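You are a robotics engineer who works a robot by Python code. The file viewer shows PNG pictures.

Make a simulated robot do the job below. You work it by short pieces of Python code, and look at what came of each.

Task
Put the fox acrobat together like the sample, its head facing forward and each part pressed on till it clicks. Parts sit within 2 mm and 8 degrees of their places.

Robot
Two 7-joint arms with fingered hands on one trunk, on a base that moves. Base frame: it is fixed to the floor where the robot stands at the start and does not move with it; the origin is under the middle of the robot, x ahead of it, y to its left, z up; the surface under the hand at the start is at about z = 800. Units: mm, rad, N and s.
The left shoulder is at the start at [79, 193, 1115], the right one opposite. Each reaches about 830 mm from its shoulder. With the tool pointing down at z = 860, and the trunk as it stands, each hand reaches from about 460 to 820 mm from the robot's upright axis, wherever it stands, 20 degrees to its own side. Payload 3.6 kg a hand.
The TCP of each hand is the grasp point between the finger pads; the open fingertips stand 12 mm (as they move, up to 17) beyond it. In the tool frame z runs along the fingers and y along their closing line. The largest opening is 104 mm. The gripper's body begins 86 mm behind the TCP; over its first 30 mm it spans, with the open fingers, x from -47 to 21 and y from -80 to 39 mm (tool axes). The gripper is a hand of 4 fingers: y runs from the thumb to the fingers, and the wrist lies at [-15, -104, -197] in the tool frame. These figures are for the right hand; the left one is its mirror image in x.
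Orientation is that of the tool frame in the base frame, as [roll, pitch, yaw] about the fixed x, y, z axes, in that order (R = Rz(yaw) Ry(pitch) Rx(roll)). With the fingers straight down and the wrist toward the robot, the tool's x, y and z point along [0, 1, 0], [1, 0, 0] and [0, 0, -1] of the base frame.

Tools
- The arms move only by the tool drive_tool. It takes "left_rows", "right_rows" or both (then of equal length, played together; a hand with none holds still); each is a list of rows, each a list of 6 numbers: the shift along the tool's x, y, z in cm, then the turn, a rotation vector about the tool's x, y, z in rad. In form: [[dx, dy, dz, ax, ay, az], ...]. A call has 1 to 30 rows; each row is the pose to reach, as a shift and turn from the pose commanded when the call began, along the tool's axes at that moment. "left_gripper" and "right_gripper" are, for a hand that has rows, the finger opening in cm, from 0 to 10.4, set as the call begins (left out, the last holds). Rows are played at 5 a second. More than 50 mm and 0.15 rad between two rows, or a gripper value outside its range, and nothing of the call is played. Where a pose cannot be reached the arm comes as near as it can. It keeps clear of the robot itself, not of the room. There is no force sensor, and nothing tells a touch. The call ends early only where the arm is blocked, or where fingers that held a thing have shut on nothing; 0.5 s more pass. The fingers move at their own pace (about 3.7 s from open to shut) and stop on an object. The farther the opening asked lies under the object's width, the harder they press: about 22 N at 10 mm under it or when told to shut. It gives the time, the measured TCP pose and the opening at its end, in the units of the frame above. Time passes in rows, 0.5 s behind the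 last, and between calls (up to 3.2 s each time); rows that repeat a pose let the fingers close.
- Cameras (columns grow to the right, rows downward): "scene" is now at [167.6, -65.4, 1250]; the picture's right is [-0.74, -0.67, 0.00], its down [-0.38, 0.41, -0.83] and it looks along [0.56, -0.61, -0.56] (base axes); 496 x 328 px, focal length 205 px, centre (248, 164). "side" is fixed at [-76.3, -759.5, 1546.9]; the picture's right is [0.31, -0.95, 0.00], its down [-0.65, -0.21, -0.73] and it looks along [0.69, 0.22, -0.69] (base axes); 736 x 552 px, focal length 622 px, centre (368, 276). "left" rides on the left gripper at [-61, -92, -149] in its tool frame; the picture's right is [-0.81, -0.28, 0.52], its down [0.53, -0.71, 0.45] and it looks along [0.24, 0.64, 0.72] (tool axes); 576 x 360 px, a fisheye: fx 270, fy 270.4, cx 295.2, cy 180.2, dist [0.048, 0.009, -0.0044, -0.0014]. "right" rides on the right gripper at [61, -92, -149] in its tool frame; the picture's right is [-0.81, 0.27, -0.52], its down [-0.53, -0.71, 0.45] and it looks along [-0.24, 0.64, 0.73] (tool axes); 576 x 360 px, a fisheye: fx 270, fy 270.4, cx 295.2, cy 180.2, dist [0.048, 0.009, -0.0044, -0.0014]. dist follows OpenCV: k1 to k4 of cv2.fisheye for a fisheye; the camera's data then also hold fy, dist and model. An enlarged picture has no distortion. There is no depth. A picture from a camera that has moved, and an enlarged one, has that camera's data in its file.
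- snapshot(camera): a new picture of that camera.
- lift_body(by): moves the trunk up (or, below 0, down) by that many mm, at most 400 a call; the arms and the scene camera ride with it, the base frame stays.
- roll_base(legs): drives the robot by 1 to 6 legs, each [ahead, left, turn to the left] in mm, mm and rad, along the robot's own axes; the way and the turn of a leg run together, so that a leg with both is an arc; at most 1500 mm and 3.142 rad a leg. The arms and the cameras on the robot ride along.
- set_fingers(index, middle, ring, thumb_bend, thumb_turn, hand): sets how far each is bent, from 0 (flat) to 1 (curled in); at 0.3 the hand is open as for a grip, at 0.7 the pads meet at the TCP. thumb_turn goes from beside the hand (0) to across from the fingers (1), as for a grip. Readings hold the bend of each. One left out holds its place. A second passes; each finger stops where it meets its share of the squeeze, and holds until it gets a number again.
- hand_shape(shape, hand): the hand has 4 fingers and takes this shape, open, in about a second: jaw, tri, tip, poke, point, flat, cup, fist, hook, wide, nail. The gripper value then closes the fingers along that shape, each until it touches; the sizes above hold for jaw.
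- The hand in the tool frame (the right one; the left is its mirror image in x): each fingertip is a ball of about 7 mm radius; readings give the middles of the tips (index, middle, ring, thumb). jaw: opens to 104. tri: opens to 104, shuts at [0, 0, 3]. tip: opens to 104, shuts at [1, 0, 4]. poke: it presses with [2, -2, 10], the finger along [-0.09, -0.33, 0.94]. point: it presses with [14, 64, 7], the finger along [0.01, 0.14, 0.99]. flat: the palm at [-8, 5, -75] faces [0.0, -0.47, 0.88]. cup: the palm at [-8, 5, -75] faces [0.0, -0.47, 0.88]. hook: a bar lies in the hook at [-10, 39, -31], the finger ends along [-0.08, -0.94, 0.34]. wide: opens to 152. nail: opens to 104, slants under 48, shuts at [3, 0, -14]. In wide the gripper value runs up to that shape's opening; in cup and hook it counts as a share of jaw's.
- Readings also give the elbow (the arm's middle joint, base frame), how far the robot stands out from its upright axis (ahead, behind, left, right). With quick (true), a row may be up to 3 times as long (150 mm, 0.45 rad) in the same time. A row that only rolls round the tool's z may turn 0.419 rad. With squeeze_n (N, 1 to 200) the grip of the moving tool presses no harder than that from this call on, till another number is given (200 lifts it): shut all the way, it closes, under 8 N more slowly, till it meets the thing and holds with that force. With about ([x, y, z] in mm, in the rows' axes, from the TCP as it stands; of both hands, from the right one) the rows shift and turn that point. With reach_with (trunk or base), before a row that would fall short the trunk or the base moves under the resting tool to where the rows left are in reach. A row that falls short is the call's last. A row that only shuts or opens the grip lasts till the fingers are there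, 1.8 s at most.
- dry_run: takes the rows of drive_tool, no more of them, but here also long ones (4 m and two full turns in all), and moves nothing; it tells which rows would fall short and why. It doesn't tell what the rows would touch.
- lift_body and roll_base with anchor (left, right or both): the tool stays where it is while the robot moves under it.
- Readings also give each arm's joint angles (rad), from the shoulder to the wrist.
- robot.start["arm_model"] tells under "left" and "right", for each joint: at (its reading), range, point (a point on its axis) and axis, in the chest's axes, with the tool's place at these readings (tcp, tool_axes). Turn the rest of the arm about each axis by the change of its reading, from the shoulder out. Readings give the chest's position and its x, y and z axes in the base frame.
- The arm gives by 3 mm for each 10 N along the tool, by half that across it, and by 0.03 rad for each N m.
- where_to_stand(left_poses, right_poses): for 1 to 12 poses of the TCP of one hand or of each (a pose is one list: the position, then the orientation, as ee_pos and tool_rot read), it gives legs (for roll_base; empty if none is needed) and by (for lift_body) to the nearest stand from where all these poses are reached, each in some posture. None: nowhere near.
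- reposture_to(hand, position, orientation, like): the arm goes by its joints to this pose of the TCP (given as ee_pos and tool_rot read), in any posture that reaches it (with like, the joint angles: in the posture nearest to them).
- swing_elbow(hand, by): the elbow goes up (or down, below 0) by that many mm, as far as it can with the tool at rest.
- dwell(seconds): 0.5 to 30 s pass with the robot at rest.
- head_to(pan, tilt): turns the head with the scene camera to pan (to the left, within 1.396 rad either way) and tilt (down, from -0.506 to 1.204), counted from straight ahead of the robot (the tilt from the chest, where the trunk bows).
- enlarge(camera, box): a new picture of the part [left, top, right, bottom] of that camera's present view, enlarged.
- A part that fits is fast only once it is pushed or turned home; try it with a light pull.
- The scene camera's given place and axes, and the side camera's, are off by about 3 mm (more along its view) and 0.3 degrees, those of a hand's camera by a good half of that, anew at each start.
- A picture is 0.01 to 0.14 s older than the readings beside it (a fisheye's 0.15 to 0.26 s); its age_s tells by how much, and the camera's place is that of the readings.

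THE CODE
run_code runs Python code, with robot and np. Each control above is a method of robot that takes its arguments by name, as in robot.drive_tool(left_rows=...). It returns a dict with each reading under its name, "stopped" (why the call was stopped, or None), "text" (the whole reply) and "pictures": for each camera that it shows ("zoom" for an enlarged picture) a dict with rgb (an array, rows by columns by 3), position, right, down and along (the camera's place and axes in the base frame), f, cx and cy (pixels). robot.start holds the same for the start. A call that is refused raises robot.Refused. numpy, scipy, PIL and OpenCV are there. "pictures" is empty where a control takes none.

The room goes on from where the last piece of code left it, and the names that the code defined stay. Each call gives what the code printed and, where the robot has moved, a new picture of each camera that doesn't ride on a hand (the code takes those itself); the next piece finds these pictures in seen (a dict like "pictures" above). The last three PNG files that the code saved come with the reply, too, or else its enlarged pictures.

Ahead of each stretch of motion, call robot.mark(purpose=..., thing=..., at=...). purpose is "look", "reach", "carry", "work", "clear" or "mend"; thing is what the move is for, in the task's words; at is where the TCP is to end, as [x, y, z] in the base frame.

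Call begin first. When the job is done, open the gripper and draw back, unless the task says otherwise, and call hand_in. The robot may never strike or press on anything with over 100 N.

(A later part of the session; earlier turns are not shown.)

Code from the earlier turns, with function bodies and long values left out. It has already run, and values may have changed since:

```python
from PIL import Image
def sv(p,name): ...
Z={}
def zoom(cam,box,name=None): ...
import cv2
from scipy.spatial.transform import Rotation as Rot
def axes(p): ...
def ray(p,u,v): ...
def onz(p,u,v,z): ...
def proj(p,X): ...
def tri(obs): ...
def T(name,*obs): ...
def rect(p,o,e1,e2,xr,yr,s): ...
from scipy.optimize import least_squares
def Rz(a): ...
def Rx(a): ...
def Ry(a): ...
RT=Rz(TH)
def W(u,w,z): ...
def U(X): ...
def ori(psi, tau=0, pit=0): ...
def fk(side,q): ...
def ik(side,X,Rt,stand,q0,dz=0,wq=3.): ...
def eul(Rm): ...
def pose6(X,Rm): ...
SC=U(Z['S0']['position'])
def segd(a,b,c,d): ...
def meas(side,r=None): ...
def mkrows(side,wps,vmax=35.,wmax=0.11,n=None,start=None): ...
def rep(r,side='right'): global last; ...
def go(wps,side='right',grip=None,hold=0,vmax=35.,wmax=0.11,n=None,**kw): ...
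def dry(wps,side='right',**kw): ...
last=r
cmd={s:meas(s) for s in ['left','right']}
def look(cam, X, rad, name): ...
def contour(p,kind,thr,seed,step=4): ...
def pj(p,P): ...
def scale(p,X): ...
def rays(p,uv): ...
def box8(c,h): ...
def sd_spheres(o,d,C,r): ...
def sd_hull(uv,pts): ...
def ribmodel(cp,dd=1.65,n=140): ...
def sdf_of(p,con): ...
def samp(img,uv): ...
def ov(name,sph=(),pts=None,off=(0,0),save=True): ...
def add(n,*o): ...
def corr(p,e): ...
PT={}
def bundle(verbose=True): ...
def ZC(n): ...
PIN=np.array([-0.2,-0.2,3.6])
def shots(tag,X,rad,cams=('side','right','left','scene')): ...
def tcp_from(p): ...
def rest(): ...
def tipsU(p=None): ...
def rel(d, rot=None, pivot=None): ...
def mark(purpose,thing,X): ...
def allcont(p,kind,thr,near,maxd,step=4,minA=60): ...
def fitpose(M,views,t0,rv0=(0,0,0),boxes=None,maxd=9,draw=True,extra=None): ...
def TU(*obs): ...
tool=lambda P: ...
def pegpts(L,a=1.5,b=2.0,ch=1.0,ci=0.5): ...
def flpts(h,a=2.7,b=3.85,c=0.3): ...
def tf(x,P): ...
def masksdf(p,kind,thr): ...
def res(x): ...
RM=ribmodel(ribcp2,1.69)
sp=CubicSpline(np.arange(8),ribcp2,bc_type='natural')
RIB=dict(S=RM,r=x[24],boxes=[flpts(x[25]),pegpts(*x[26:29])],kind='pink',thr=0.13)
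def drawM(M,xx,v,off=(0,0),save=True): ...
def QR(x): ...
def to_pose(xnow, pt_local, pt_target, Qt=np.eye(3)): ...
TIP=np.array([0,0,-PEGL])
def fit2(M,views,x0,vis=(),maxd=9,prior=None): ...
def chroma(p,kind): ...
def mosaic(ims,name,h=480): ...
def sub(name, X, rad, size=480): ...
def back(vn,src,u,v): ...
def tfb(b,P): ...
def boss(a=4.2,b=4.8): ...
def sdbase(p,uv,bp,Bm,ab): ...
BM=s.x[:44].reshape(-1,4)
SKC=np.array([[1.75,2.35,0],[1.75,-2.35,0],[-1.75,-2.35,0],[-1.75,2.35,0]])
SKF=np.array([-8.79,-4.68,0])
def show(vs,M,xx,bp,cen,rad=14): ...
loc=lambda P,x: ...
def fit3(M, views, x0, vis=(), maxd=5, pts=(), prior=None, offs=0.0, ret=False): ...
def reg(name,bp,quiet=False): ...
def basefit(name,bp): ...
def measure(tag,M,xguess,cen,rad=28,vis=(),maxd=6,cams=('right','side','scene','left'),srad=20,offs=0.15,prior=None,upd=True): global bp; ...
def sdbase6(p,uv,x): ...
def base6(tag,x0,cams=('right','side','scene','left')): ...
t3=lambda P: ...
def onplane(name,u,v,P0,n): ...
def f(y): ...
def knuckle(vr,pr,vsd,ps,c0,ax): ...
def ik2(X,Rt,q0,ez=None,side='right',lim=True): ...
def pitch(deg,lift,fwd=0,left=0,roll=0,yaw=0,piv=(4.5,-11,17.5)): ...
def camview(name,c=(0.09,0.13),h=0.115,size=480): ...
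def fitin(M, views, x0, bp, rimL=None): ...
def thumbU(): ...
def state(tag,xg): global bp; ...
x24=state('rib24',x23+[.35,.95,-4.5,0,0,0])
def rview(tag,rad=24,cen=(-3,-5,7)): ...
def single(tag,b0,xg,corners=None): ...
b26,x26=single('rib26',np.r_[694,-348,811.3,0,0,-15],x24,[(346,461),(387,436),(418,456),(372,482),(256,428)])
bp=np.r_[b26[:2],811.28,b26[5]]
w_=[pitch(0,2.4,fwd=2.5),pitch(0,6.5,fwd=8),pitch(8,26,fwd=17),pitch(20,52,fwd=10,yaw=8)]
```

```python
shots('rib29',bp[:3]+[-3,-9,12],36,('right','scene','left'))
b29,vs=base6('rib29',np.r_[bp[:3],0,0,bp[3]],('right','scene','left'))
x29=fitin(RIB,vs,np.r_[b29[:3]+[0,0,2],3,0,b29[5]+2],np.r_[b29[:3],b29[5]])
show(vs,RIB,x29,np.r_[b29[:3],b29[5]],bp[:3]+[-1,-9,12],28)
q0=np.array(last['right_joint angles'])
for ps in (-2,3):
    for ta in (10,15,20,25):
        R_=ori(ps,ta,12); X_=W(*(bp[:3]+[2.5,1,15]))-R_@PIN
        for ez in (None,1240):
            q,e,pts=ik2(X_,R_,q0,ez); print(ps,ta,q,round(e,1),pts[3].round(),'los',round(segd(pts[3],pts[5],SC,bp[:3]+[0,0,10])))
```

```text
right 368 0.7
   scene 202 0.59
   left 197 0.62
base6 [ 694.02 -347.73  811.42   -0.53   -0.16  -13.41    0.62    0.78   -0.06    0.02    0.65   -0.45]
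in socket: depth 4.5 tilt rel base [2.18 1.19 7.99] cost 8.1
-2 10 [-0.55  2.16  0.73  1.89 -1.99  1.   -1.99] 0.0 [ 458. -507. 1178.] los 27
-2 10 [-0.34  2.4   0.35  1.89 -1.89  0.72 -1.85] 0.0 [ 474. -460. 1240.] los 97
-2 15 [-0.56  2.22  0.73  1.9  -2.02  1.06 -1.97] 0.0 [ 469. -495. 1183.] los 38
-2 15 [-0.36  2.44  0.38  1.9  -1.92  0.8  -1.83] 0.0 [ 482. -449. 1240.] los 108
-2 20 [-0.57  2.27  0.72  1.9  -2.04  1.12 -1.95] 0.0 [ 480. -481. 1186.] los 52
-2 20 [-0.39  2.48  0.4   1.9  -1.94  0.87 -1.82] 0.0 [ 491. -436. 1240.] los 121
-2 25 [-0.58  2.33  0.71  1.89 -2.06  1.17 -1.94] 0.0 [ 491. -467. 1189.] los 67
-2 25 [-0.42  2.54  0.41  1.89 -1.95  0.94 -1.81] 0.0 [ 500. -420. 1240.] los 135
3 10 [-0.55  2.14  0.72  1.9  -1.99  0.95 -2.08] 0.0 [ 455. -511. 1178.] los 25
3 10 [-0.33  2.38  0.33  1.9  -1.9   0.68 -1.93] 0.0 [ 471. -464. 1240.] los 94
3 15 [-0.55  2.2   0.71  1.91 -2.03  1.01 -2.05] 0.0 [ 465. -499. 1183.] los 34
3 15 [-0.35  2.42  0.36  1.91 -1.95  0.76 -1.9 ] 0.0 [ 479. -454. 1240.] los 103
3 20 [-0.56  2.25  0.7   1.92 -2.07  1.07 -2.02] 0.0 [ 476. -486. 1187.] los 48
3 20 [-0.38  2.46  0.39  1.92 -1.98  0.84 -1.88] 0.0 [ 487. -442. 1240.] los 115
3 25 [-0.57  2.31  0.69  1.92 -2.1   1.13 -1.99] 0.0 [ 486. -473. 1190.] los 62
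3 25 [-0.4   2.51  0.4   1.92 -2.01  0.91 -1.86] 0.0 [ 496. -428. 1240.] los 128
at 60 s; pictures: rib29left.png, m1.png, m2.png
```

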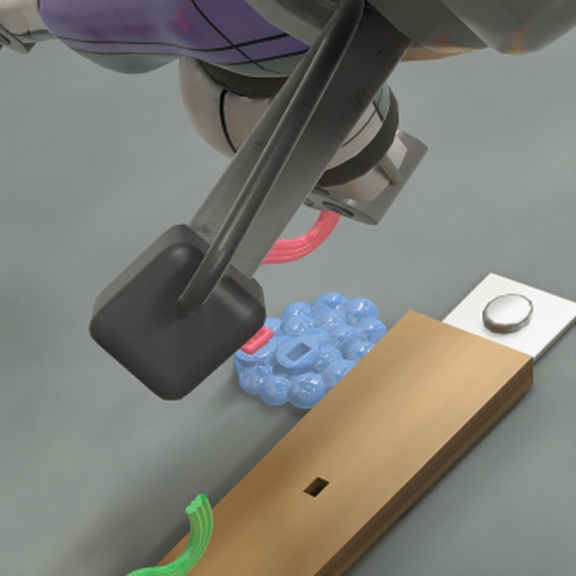

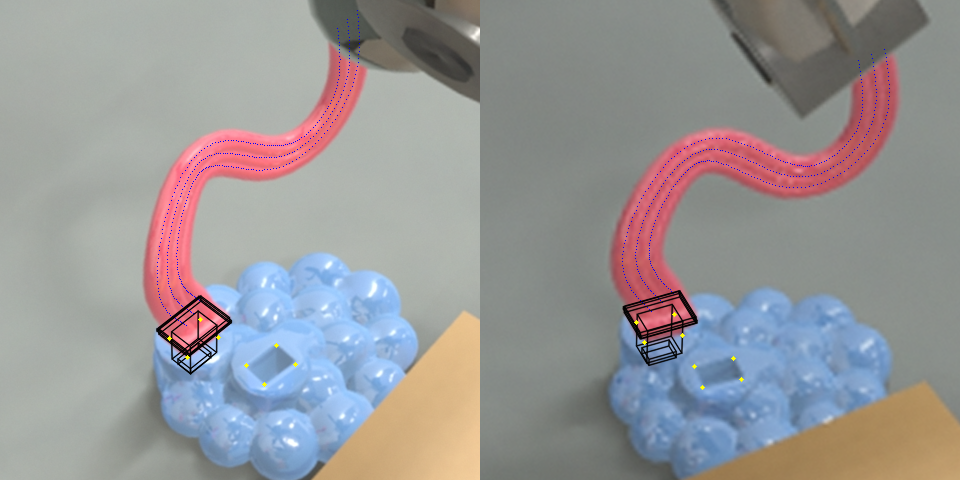

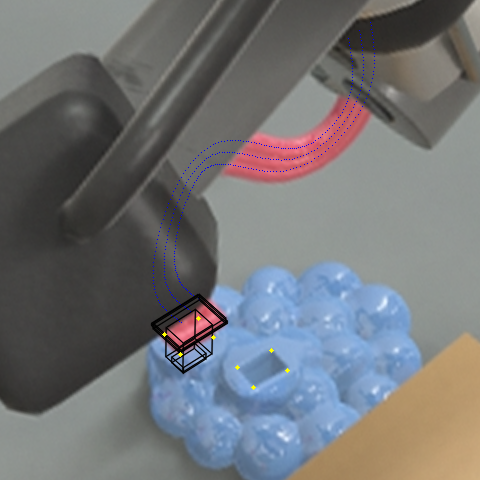

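```python
bp=np.r_[b29[:2],811.28,b29[5]]
Grib=tf(x29,sp(1.5)); print(Grib-bp[:3])
Rrib=ori(1,15,12); PIN=np.array([0.2,0.5,3.8]); Xg=W(*Grib)-Rrib@PIN
mark('reach','pink ribbon',Xg)
r=robot.hand_shape(shape='tip',hand='right'); rep(r)
r=robot.swing_elbow(hand='right',by=65); rep(r)
r=go([(Xg+[0,0,30],Rrib)],grip=1.3,n=13,hold=3)
shots('rib30',Grib+[-2,-6,12],42)
tp=tipsU(); print(tp)
for v in ['rib30side','rib30right','rib30scene']: ov('c_'+v,[(tp[0],6.7),(tp[3],7.5)],tf(x29,RM))
```

```text
[ 2.89  0.88 14.23]
t 60.8 stopped None right tcp [ 668.32 -354.92  870.3 ] cmd [ 668.73 -356.7   870.75] rot err deg [ 0.1  -0.17  0.12] open 92.4
  tips [[0.6, 60.4, 1.3], [-8.8, -3.8, -48.0], [-25.3, -6.5, -56.6], [0.2, -53.5, 2.7]] bend [0.29, 0.93, 0.95, 0.34, 0.98] q [-0.422, 2.11, 0.693, 2.145, -2.192, 1.262, -1.702] elbow [ 437.41 -519.71 1191.6 ]
t 62.3 stopped None right tcp [ 668.48 -355.07  870.2 ] cmd [ 668.73 -356.7   870.75] rot err deg [ 0.1  -0.17  0.12] open 95.9
  tips [[-0.4, 58.9, 1.9], [-8.3, -3.9, -46.7], [-25.3, -6.5, -56.6], [-0.2, -59.1, 1.2]] bend [0.3, 0.93, 0.95, 0.31, 0.97] q [-0.223, 2.32, 0.374, 2.143, -2.14, 1.044, -1.539] elbow [ 448.86 -482.67 1251.6 ]
t 66.0 stopped None right tcp [ 696.19 -345.38  858.5 ] cmd [ 697.18 -346.06  859.26] rot err deg [ 0.01 -0.22  0.43] open 11.9
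  tips [[0.9, 13.2, 4.1], [-8.9, -2.9, -47.0], [-25.4, -7.1, -54.9], [-0.2, -15.0, 2.8]] bend [0.64, 0.93, 0.95, 0.65, 1.0] q [-0.321, 2.337, 0.457, 1.927, -1.894, 0.881, -1.988] elbow [ 465.77 -472.05 1240.8 ]
[[ 710.76 -345.21  852.86]
 [ 705.41 -341.73  906.95]
 [ 704.1  -355.7   919.42]
 [ 683.49 -346.73  860.08]]
at 66 s; pictures: scene, side, ov_c_rib30side.png, ov_c_rib30right.png, ov_c_rib30scene.png
```

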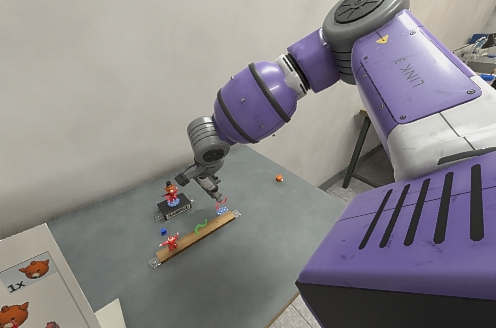

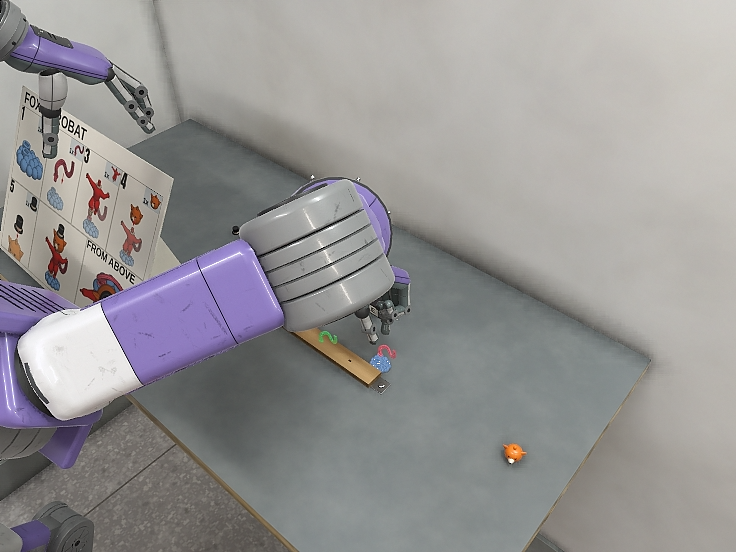

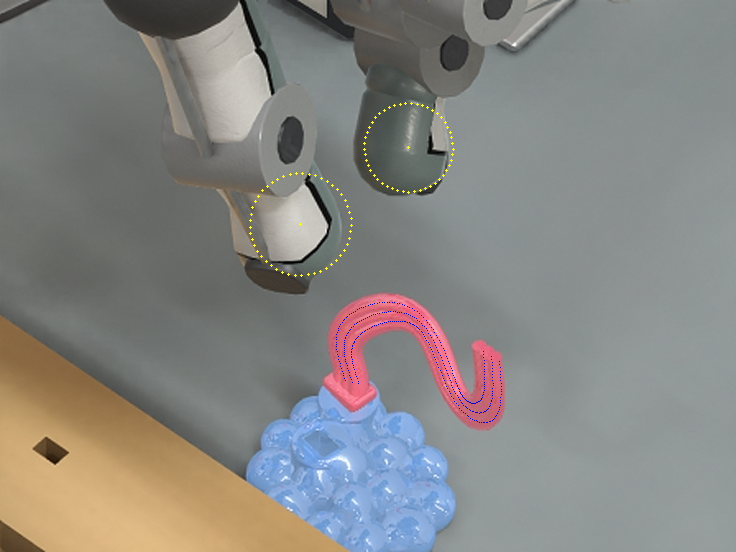

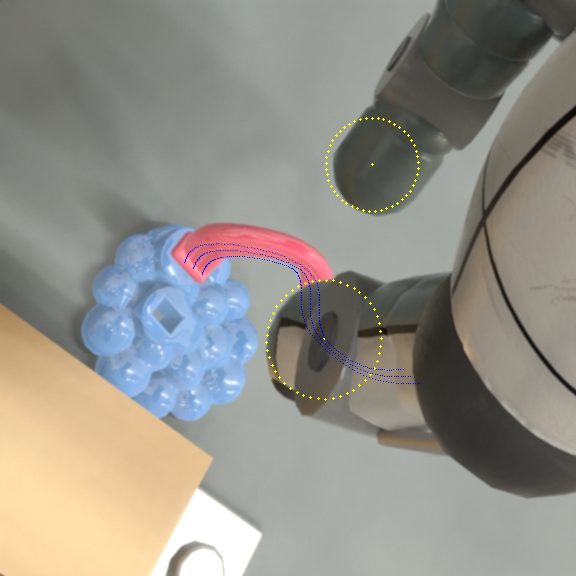

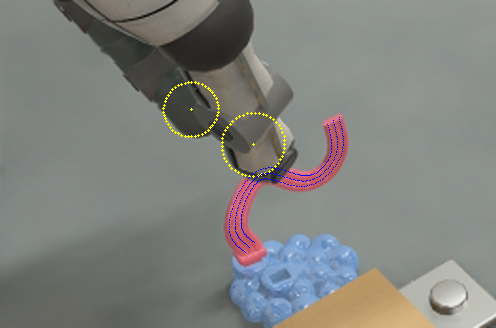

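```python
b30,vs=base6('rib30',b29); bp=np.r_[b30[:2],811.28,b30[5]]
x30=fit3(RIB,vs[:3],x29,offs=.1); print(loc(tf(x30,TIP),b30)); x30=fitin(RIB,vs[:3],x30,np.r_[b30[:3],b30[5]])
cen=(tp[0]+tp[3])/2+[0,0,3]
shots('fin30',cen,24,('right','side','scene'))
def samereg(new,old):
    p=dict(Z['c_'+new]); a=Z['c_'+old]; b=Z['r_'+old]; k=p['f']/a['f']
    p['cx']+=(b['cx']-a['cx'])*k; p['cy']+=(b['cy']-a['cy'])*k; Z['r_'+new]=p; return 'r_'+new
for c_ in ('right','side','scene'):
    n=sub(samereg('fin30'+c_,'rib30'+c_),cen,24,720); im=Z[n]['rgb'].copy()
    Image.fromarray(np.clip(im.astype(float)*1.35,0,255).astype(np.uint8)).save('f_'+c_+'.png')
```

```text
right 299 0.72
   side 237 0.66
   scene 169 0.6
   left 200 0.64
base6 [ 694.38 -347.97  811.23    0.21    0.35  -13.38   -2.56    1.19    0.     -0.     -0.01    0.08    0.48   -0.44]
   r_rib30right 119 median 0.16 outside 0
   r_rib30side 224 median 0.12 outside 1
   r_rib30scene 145 median 0.18 outside 0
pose [ 694.33 -348.09  813.      1.03    0.05   -6.22] offs [-0.01  0.02  0.02 -0.01 -0.01  0.01] cost 7.62
[-0.02 -0.04 -4.45]
in socket: depth 4.47 tilt rel base [1.14 0.06 7.23] cost 7.7
at 66 s; pictures: f_right.png, f_side.png, f_scene.png
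```

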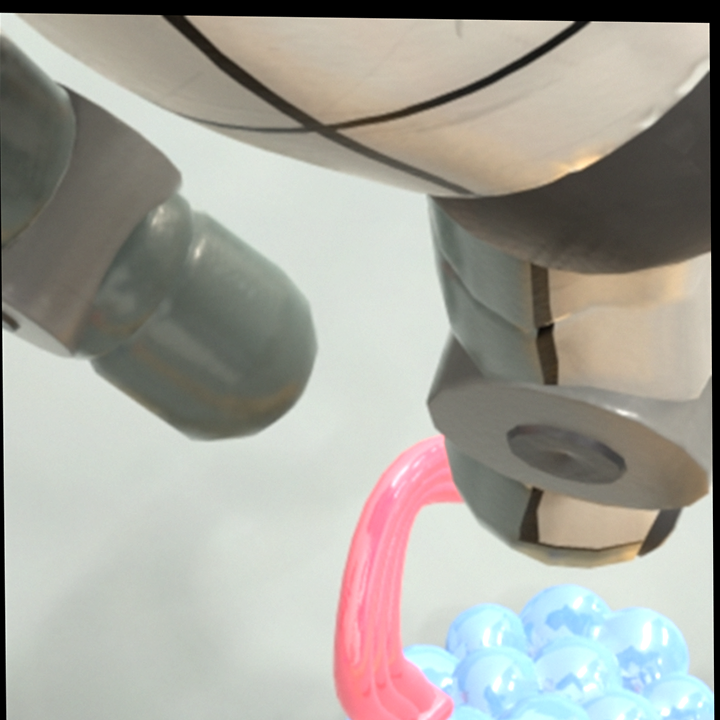

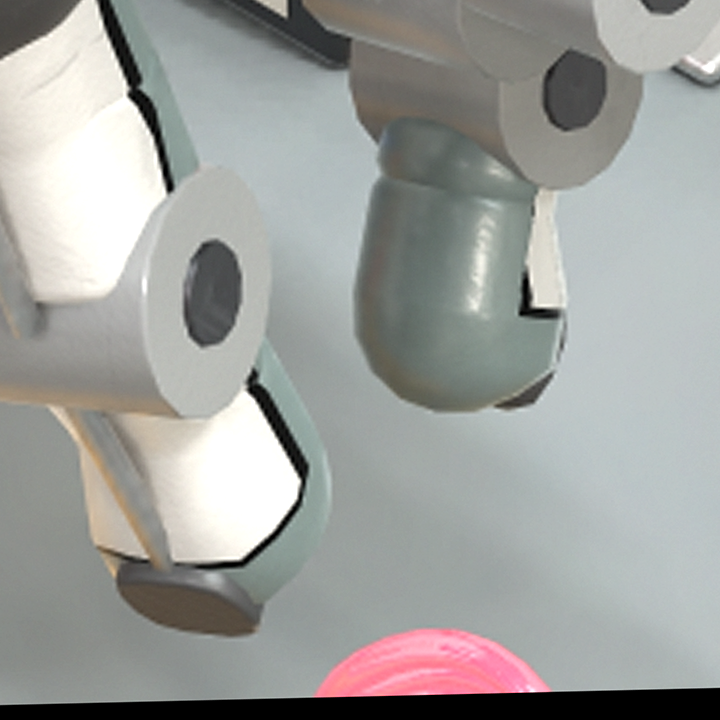

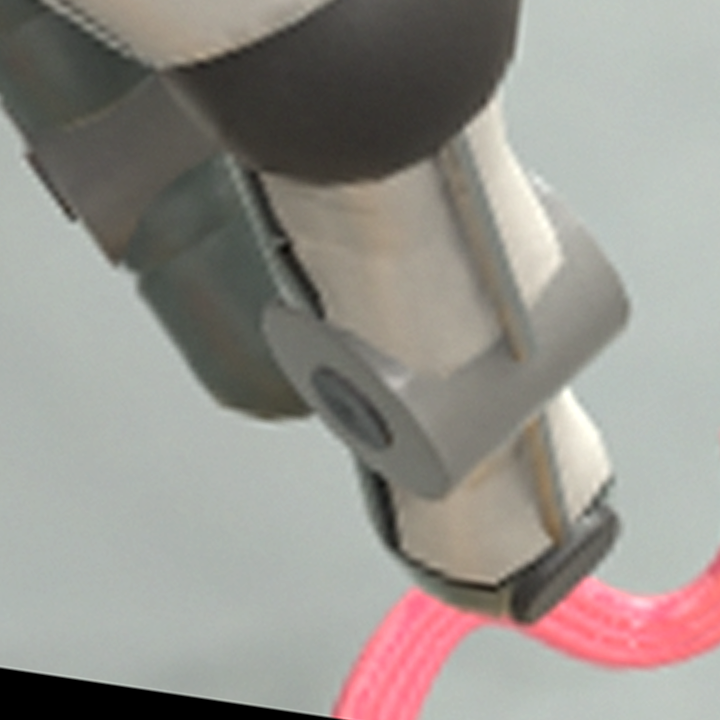

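```python
def ball(obs,c0,r0):
    def f(y):
        o=[]
        for v,pts in obs.items():
            oo,d=rays(Z[v],pts); o.append(sd_spheres(oo,d,y[None,:3],y[3]))
        return np.r_[np.concatenate(o),0.1*(y[3]-r0)]
    s=least_squares(f,np.r_[c0,r0]); print(s.x,'rms',np.std(s.fun).round(2)); return s.x
vr,vsd,vsc='v_r_fin30right','v_r_fin30side','v_r_fin30scene'
ib=ball({vr:[(283,266),(305,298),(318,345),(308,385),(285,414),(245,436),(195,438)],vsd:[(354,295),(358,340),(373,374),(400,398),(440,411),(480,409),(520,391)],vsc:[(215,405),(260,420),(300,418)]},tp[0],6.7)
tbl=ball({vr:[(447,465),(457,495),(480,525),(515,550),(560,564),(605,566)],vsd:[(325,450),(331,490),(324,530),(303,567),(270,597)],vsc:[(357,470),(364,515),(385,553),(420,590),(470,613)]},tp[3],7.5)
X_,R_=meas('right'); X2,R2=rest(); Xm=(X_+X2)/2; tl=lambda P:(np.asarray(P)@RT.T-Xm)@R_
print('index',tl(ib[:3]),'thumb',tl(tbl[:3]),last['right_fingertips'][0],last['right_fingertips'][3])
print('nail',tl(TU((vsd,188,603),(vsc,570,567))),'tendon end',tl(TU((vsd,163,566),(vsc,562,540))),'tendon at knuckle',tl(TU((vsd,30,335),(vsc,520,358))))
L=TU((vr,566,453),(vsc,352,405)); print('IP left',tl(L)); Rr=onplane(vsd,213,292,L,U(R_[:,1])); print('IP right',tl(Rr))
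print(U(X_),U(X2),U(cmd['right'][0]))
```

```text
[ 708.41 -345.28  854.32    6.93] rms 0.13
[ 681.05 -346.45  861.15    7.92] rms 0.19
index [ 0.45 11.71  2.37] thumb [ -0.3  -16.49   1.44] [0.9, 13.2, 4.1] [-0.2, -15.0, 2.8]
[ 674.54 -349.63  857.85] [0.05 0.05]
[ 673.51 -348.42  861.66] [0.08 0.08]
[ 668.12 -342.09  884.68] [0.09 0.09]
nail [ -2.03 -22.26   6.64] tendon end [ -1.75 -24.02   2.91] tendon at knuckle [ -1.06 -33.83 -19.5 ]
[ 675.38 -334.01  878.32] [0. 0.]
IP left [  7.79 -25.23 -16.99]
IP right [ -9.45 -25.23 -20.49]
[ 696.19 -345.38  858.5 ] [ 698.68 -345.38  859.64] [ 697.18 -346.06  859.26]
at 66 s; pictures: none, as the robot has not moved
```

```python
def pinchpt(ib,tbl,lead=0.8):
    d=ib[:3]-tbl[:3]; D=np.linalg.norm(d); d=d/D
    return tbl[:3]+d*(7.92+(D-14.85)/2+lead)+[0,0,0.3]
def bandco(x,P):
    ts=np.linspace(0,4,200); q=loc(P,x); C=sp(ts); i=np.argmin(np.linalg.norm(C-q,axis=1)); Tn=sp(ts[i],1); wd=np.cross(Tn,[1,0,0]); wd/=np.linalg.norm(wd); nn=np.cross(wd,Tn); nn/=np.linalg.norm(nn)
    return dict(t=round(ts[i],2),outward=round((q-C[i])@wd,2),back=round((q-C[i])@nn,2),normal=QR(x)@nn)
pp=pinchpt(ib,tbl); Grib=tf(x30,sp(1.5)+[0,0.35,0.1]); print(pp,Grib,bandco(x30,Grib))
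dmove=Grib-pp; t_=rel(dmove); mark('reach','pink ribbon',t_[0])
r=go([t_],vmax=9,hold=2)
shots('rib31',Grib+[-3,-6,0],32)
b31,vs=base6('rib31',b30)
for v in vs[:3]:
    n=sub(v,Grib+[0,-2,2],24,720); im=ov(n,[(ib[:3]+dmove,ib[3]),(tbl[:3]+dmove,tbl[3])],tf(x30,RM))
```

```text
[ 695.99 -345.81  857.73] [ 697.05 -346.46  825.49] {'t': np.float64(1.49), 'outward': np.float64(0.36), 'back': np.float64(0.02), 'normal': array([ 0.96,  0.05, -0.29])}
t 67.7 stopped None right tcp [ 698.89 -345.88  826.6 ] cmd [ 698.24 -346.71  827.02] rot err deg [ 0.01 -0.22  0.43] open 11.9
  tips [[0.9, 13.2, 4.1], [-8.9, -2.9, -47.0], [-25.4, -7.1, -54.9], [-0.2, -15.0, 2.8]] bend [0.64, 0.93, 0.95, 0.65, 1.0] q [-0.414, 2.354, 0.454, 1.899, -1.979, 0.838, -1.909] elbow [ 475.57 -468.52 1220.6 ]
   right 394 0.52
   side 306 0.54
   scene 204 0.48
   left 204 0.47
base6 [ 694.44 -347.79  810.97   -0.53   -0.16  -13.55    0.57    0.83    0.     -0.     -0.01    0.06    0.33   -0.36]
at 68 s; pictures: scene, side, ov_v_r_rib31right.png, ov_v_r_rib31side.png, ov_v_r_rib31scene.png
```

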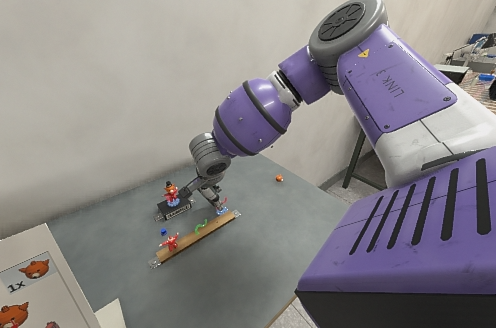

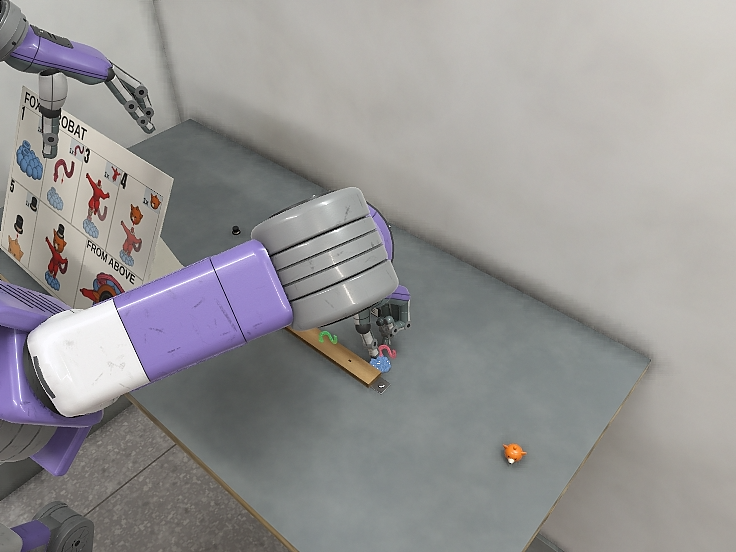

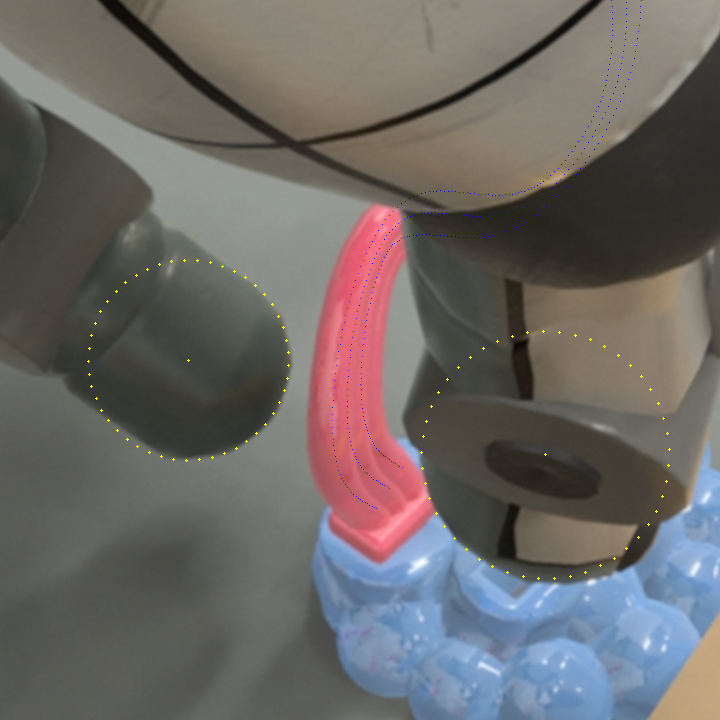

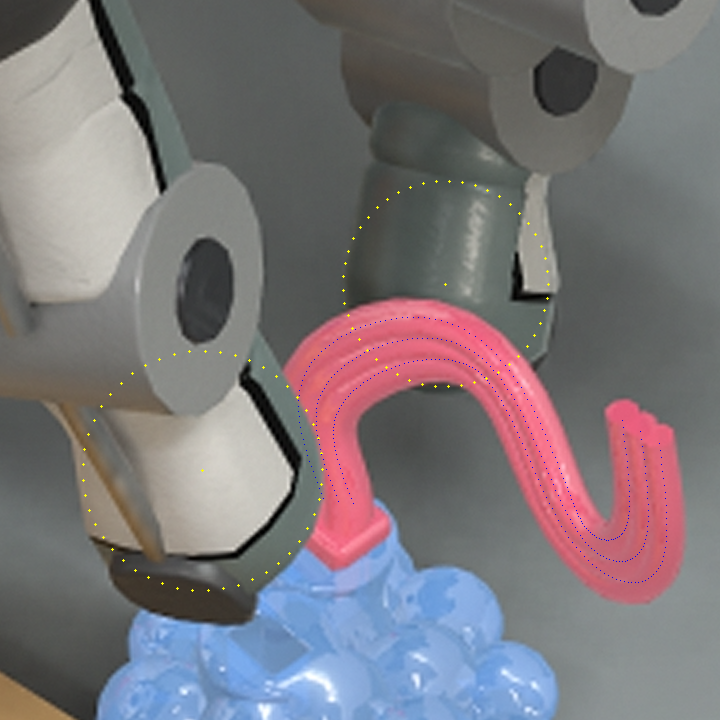

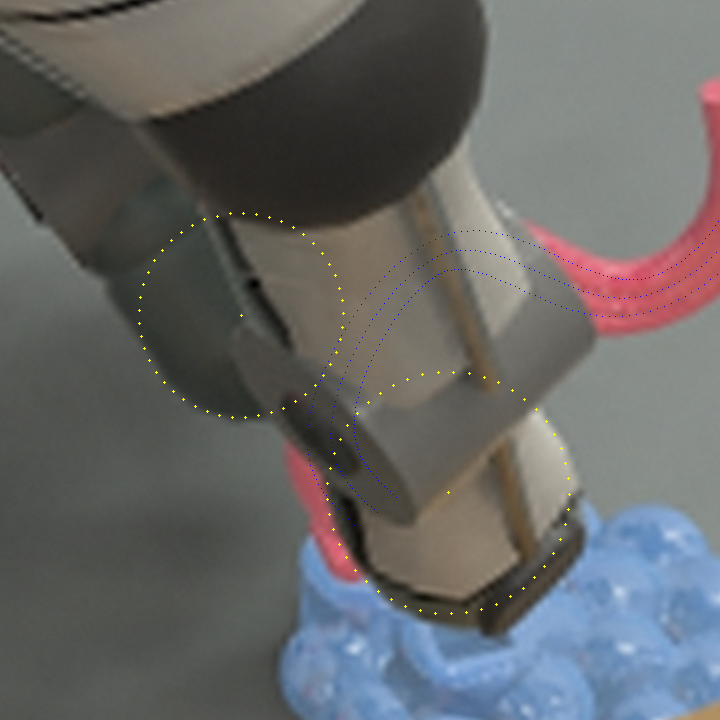

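```python
t_=rel([0,0,0]); mark('reach','pink ribbon',t_[0])
r=go([t_],n=1,hold=6,grip=0,squeeze_n=6)
def st(tag,b0,xg,M=RIB,cen=(-2,-7,9),rad=33,srad=22,draw=True):
    shots(tag,b0[:3]+cen,rad)
    b,vs=base6(tag,b0); xx=fit3(M,vs[:3],xg,offs=.1,maxd=7)
    print('tip',loc(tf(xx,TIP),b),'rel',np.degrees(Rot.from_matrix(QR(b).T@QR(xx)).as_rotvec()))
    show(vs,M if draw else None,xx,np.r_[b[:3],b[5]],b0[:3]+cen,srad); return b,xx
b32,x32=st('rib32',b30,x30,draw=False)
```

```text
t 69.9 stopped None right tcp [ 698.89 -345.88  826.7 ] cmd [ 698.24 -346.71  827.02] rot err deg [ 0.01 -0.22  0.43] open 1.1
  tips [[1.2, 6.2, 4.8], [-7.9, -3.1, -58.2], [-25.0, -5.5, -65.5], [0.4, -7.4, 2.7]] bend [0.69, 1.0, 1.0, 0.69, 1.0] q [-0.414, 2.354, 0.454, 1.899, -1.979, 0.838, -1.909] elbow [ 475.57 -468.52 1220.6 ]
   right 381 0.59
   side 381 0.66
   scene 214 0.53
   left 196 0.58
base6 [ 693.91 -347.04  811.68    1.11   -0.89   -9.27    0.03    0.81    0.     -0.     -0.01    0.06    0.48   -0.32]
   r_rib32right 62 median 0.85 outside 0
   r_rib32side 244 median 0.09 outside 0
   r_rib32scene 116 median 0.14 outside 0
pose [ 693.81 -347.28  813.36    2.39    0.18   -4.3 ] offs [-0.    0.    0.01 -0.01  0.01  0.01] cost 6.83
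tip [-0.17 -0.09 -4.53] rel [1.23 1.22 4.95]
at 70 s; pictures: scene, side, rib32scene.png, m1.png, m2.png
```

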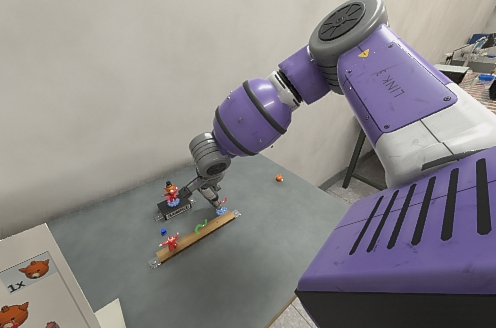

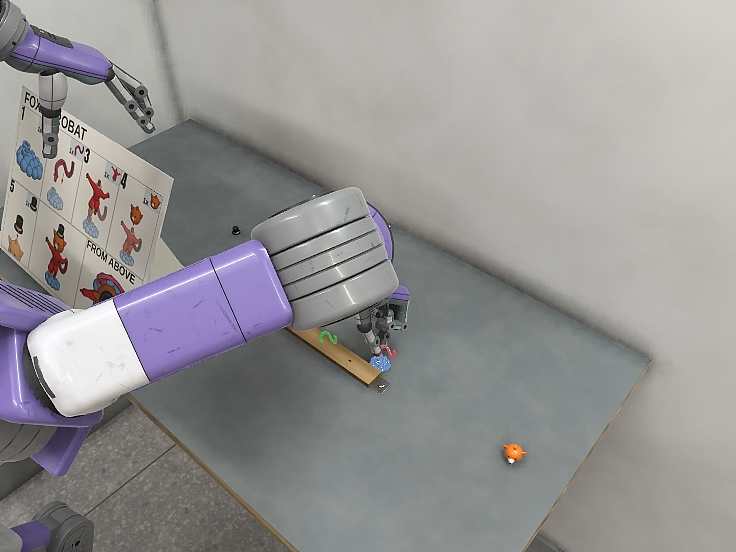

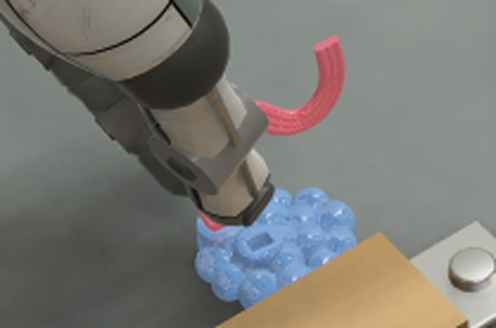

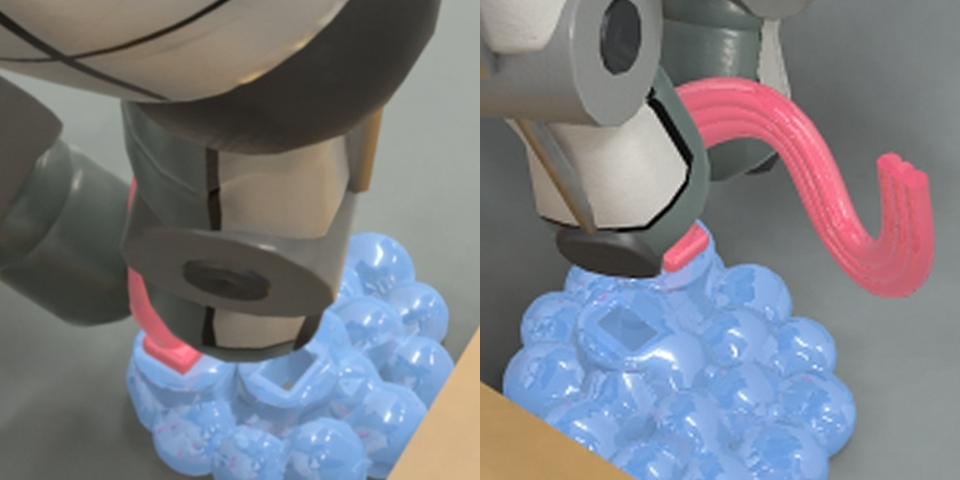

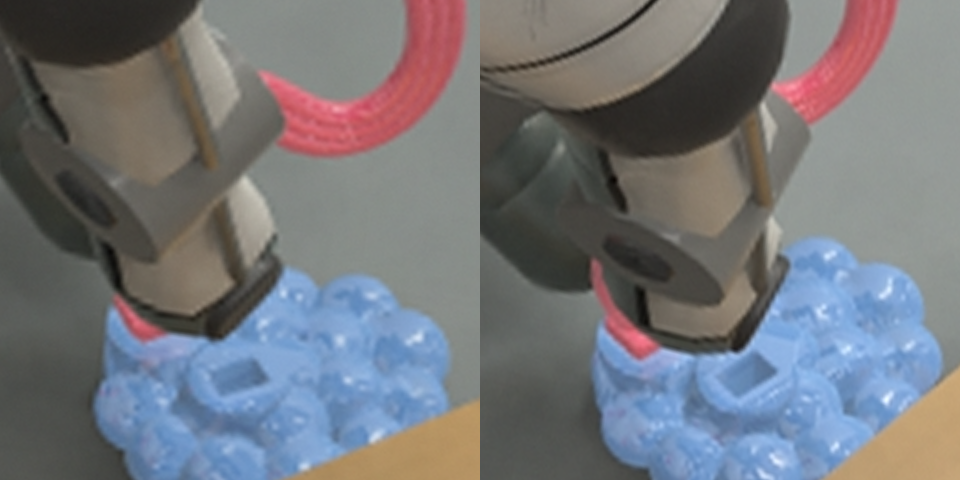

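```python
t_=rel([-0.3,-0.2,-3.5]); mark('work','press the pink ribbon home',t_[0])
r=go([t_],n=5,hold=2)
b33,x33=st('rib33',b32,x32+[0,0,-1.2,0,0,0],draw=False)
```

```text
t 71.5 stopped None right tcp [ 697.85 -345.99  823.6 ] cmd [ 697.94 -346.91  823.52] rot err deg [ 0.01 -0.22  0.43] open 1.1
  tips [[1.2, 6.2, 4.8], [-7.9, -3.1, -58.2], [-25.0, -5.5, -65.5], [0.4, -7.4, 2.7]] bend [0.69, 1.0, 1.0, 0.69, 1.0] q [-0.419, 2.354, 0.452, 1.897, -1.984, 0.836, -1.906] elbow [ 476.28 -467.9  1220.8 ]
   right 383 0.58
   side 380 0.64
   scene 222 0.52
   left 196 0.56
base6 [ 693.9  -347.59  811.06   -0.14   -0.18   -9.16   -1.93    0.54    0.     -0.      0.02    0.1     0.5    -0.39]
   r_rib33right 60 median 0.95 outside 0
   r_rib33side 243 median 0.1 outside 0
   r_rib33scene 100 median 0.12 outside 0
pose [ 693.73 -347.78  812.37    0.77    0.52   -4.14] offs [-0.   -0.    0.   -0.01  0.01  0.01] cost 6.07
tip [-0.22 -0.12 -4.9 ] rel [0.86 0.76 5.02]
at 72 s; pictures: scene, side, rib33scene.png, m1.png, m2.png
```

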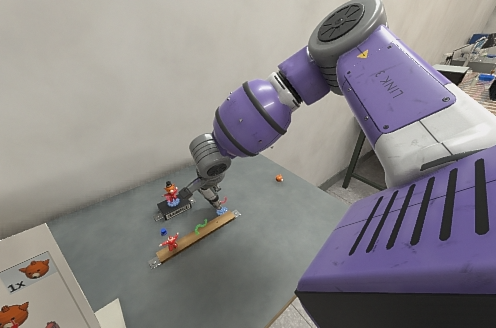

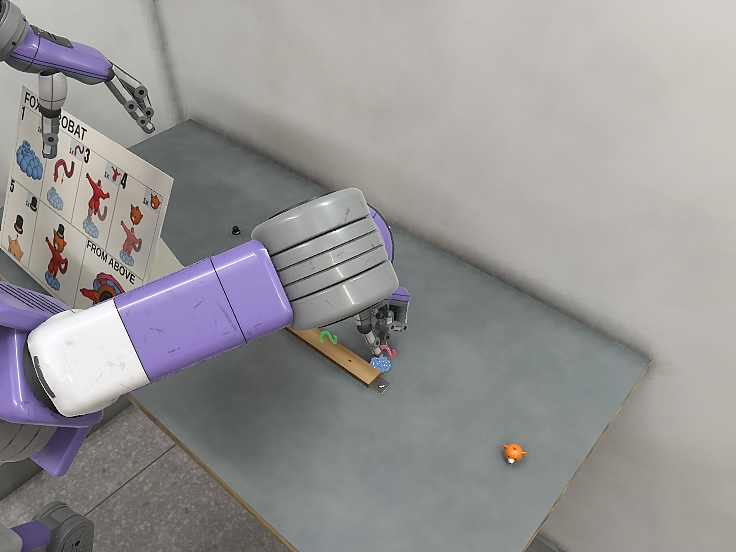

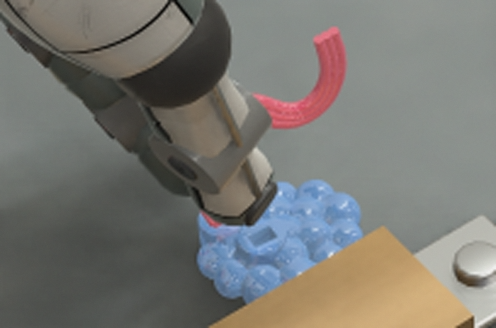

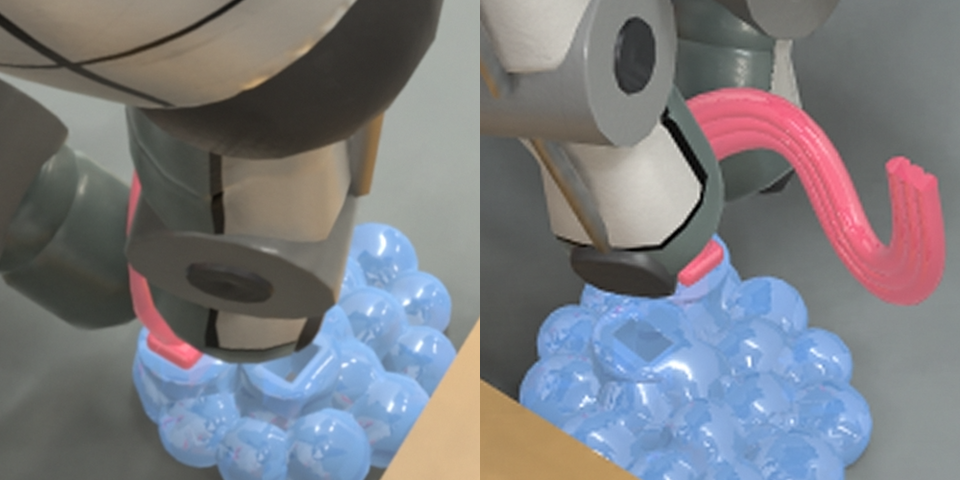

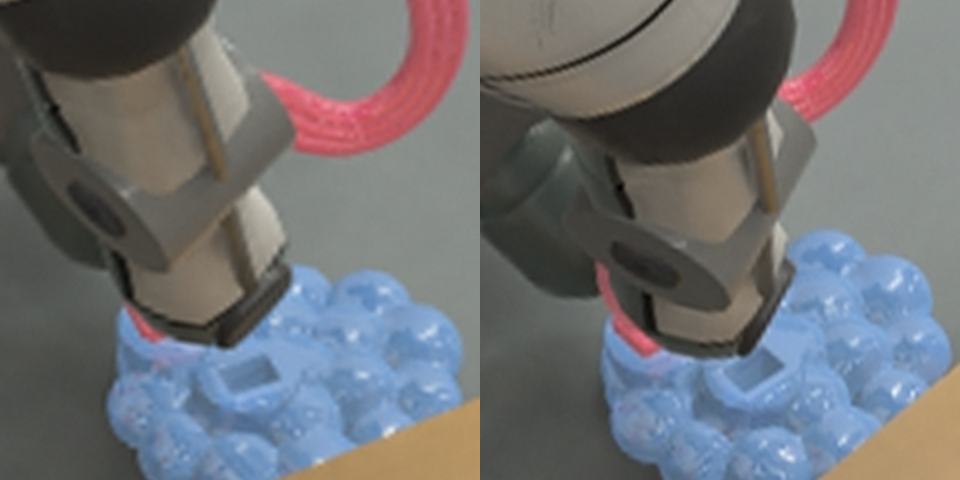

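```python
sb0=np.r_[PT['shat'][:2]+[10,9.5],PT['shat'][2]-67,0,0,0]; print(sb0,PT['shat'])
shots('smp',sb0[:3]+[-5,-9,16],38)
bs,vs=base6('smp',sb0)
show(vs,None,None,bp,bs[:3]+[-3,-8,14],30)
```

```text
[ 793.2  -246.02  836.87    0.      0.      0.  ] [ 783.2  -255.52  903.87]
   right 412 0.59
   scene 247 0.59
   left 248 0.4
base6 [ 792.47 -247.03  835.11   -0.19   -1.13   -3.4    -1.86   -0.2    -0.      0.     -0.05    0.01    0.71   -0.43]
at 72 s; pictures: smpscene.png, m1.png, m2.png
```

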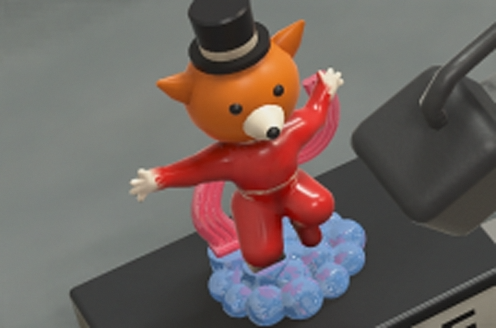

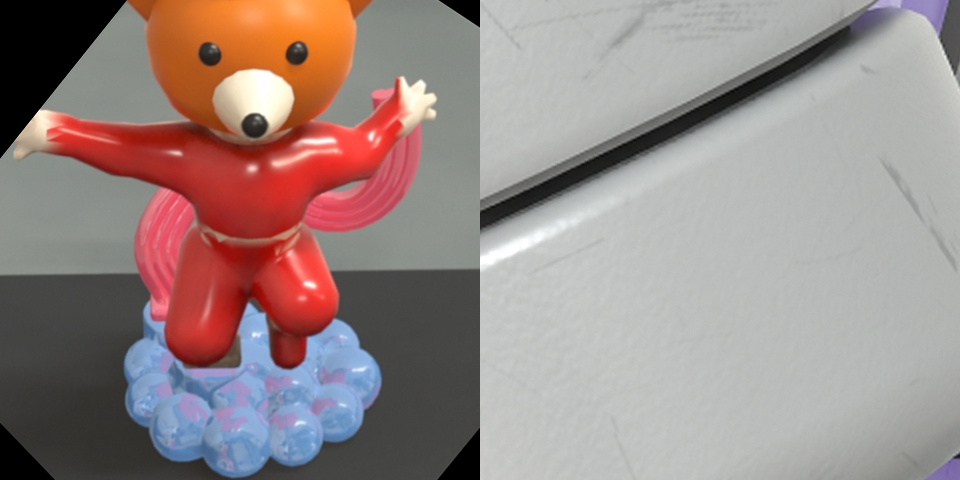

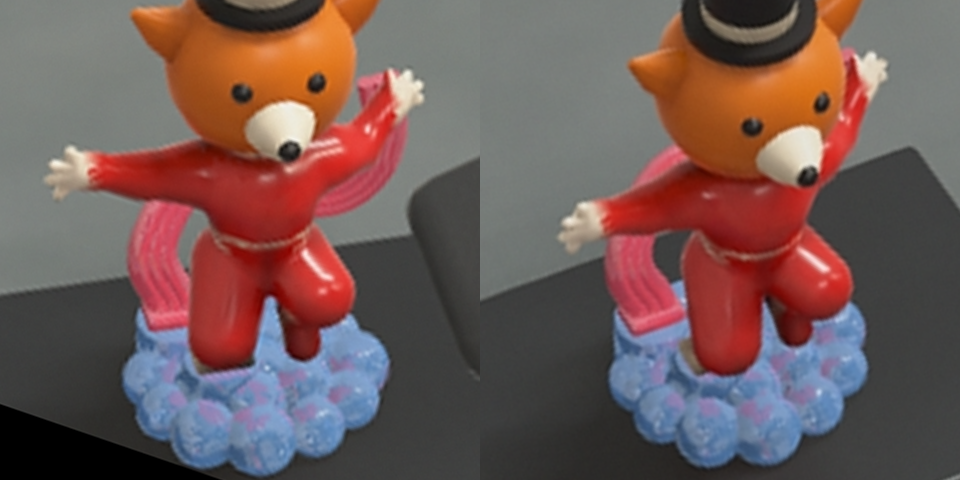

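```python
_ch=chroma
def chroma(p,kind):
    if kind=='pink2':
        a=np.asarray(p['rgb']).astype(float); R_,G,B=a[...,0],a[...,1],a[...,2]; s=R_+G+B+20
        return np.minimum(_ch(p,'pink'),0.13+3*((B-G)-0.085*(R_-G))/s)
    return _ch(p,kind)
Z['c_smpside']=Z['c_samp']
bs,vs=base6('smp',bs)
RIB2=dict(RIB,kind='pink2')
xs=fit3(RIB2,vs,np.r_[bs[:3]+[0,0,.6],0,0,bs[5]+2],offs=.1,maxd=3.5)
print('tip',loc(tf(xs,TIP),bs),'rel',np.degrees(Rot.from_matrix(QR(bs).T@QR(xs)).as_rotvec()))
show(vs,RIB,xs,np.r_[bs[:3],bs[5]],bs[:3]+[-1,-9,13],25)
```

```text
right 408 0.59
   side 296 0.64
   scene 247 0.57
   left 248 0.4
base6 [ 792.14 -246.99  835.37    0.03   -1.24   -3.38   -1.95   -0.19    0.     -0.     -0.04    0.03    0.83   -0.39]
   r_smpright 213 median 0.33 outside 0
   r_smpside 118 median 0.14 outside 0
   r_smpscene 127 median 0.45 outside 2
   r_smpleft 54 median 0.35 outside 4
pose [ 792.62 -247.39  834.96   -0.42   -0.39    1.95] offs [ 0.01  0.01  0.01 -0.02 -0.01  0.01  0.01  0.01] cost 13.51
tip [ 0.4  -0.42 -6.64] rel [-0.42  0.84  5.33]
at 72 s; pictures: m1.png, m2.png
```

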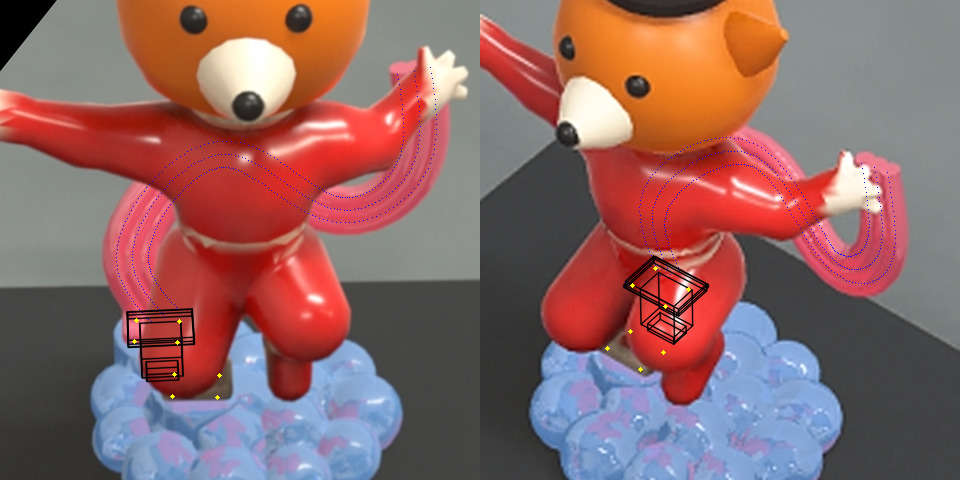

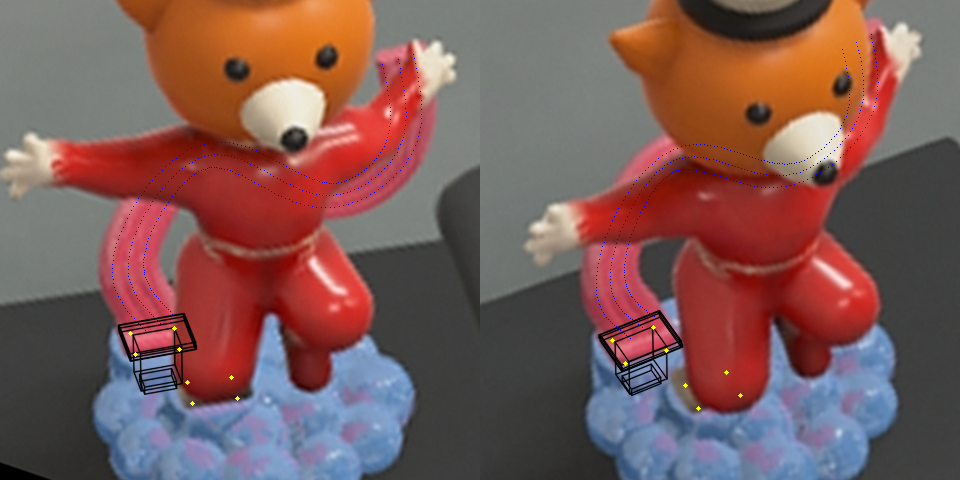

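```python
t_=rel([-0.4,0.1,-3.5]); mark('work','press the pink ribbon home',t_[0])
r=go([t_],n=5,hold=2,grip=0,squeeze_n=9)
b34,x34=st('rib34',b33,x33+[0,0,-.8,0,0,0],draw=False)
```

```text
t 73.0 stopped None right tcp [ 698.67 -346.4   822.2 ] cmd [ 697.54 -346.81  820.02] rot err deg [ 0.08 -0.38  0.36] open 0.9
  tips [[1.2, 6.2, 4.8], [-8.4, -1.9, -59.2], [-25.1, -3.5, -64.8], [-1.4, -8.0, 3.7]] bend [0.7, 1.0, 1.0, 0.7, 1.0] q [-0.426, 2.358, 0.454, 1.894, -1.991, 0.833, -1.899] elbow [ 478.13 -468.43 1219.9 ]
   right 380 0.59
   side 377 0.64
   scene 227 0.53
   left 198 0.57
base6 [ 693.95 -347.69  811.09   -0.42    0.02   -8.86   -0.37    1.29    0.     -0.      0.04    0.04    0.39    0.53]
   r_rib34right 53 median 0.89 outside 0
   r_rib34side 241 median 0.1 outside 0
   r_rib34scene 102 median 0.12 outside 0
pose [ 693.9  -347.71  811.48    0.56    0.89   -3.68] offs [-0.   -0.    0.   -0.01  0.01  0.  ] cost 5.81
tip [-0.15  0.07 -5.81] rel [0.91 0.93 5.18]
at 73 s; pictures: scene, side, rib34scene.png, m1.png, m2.png
```

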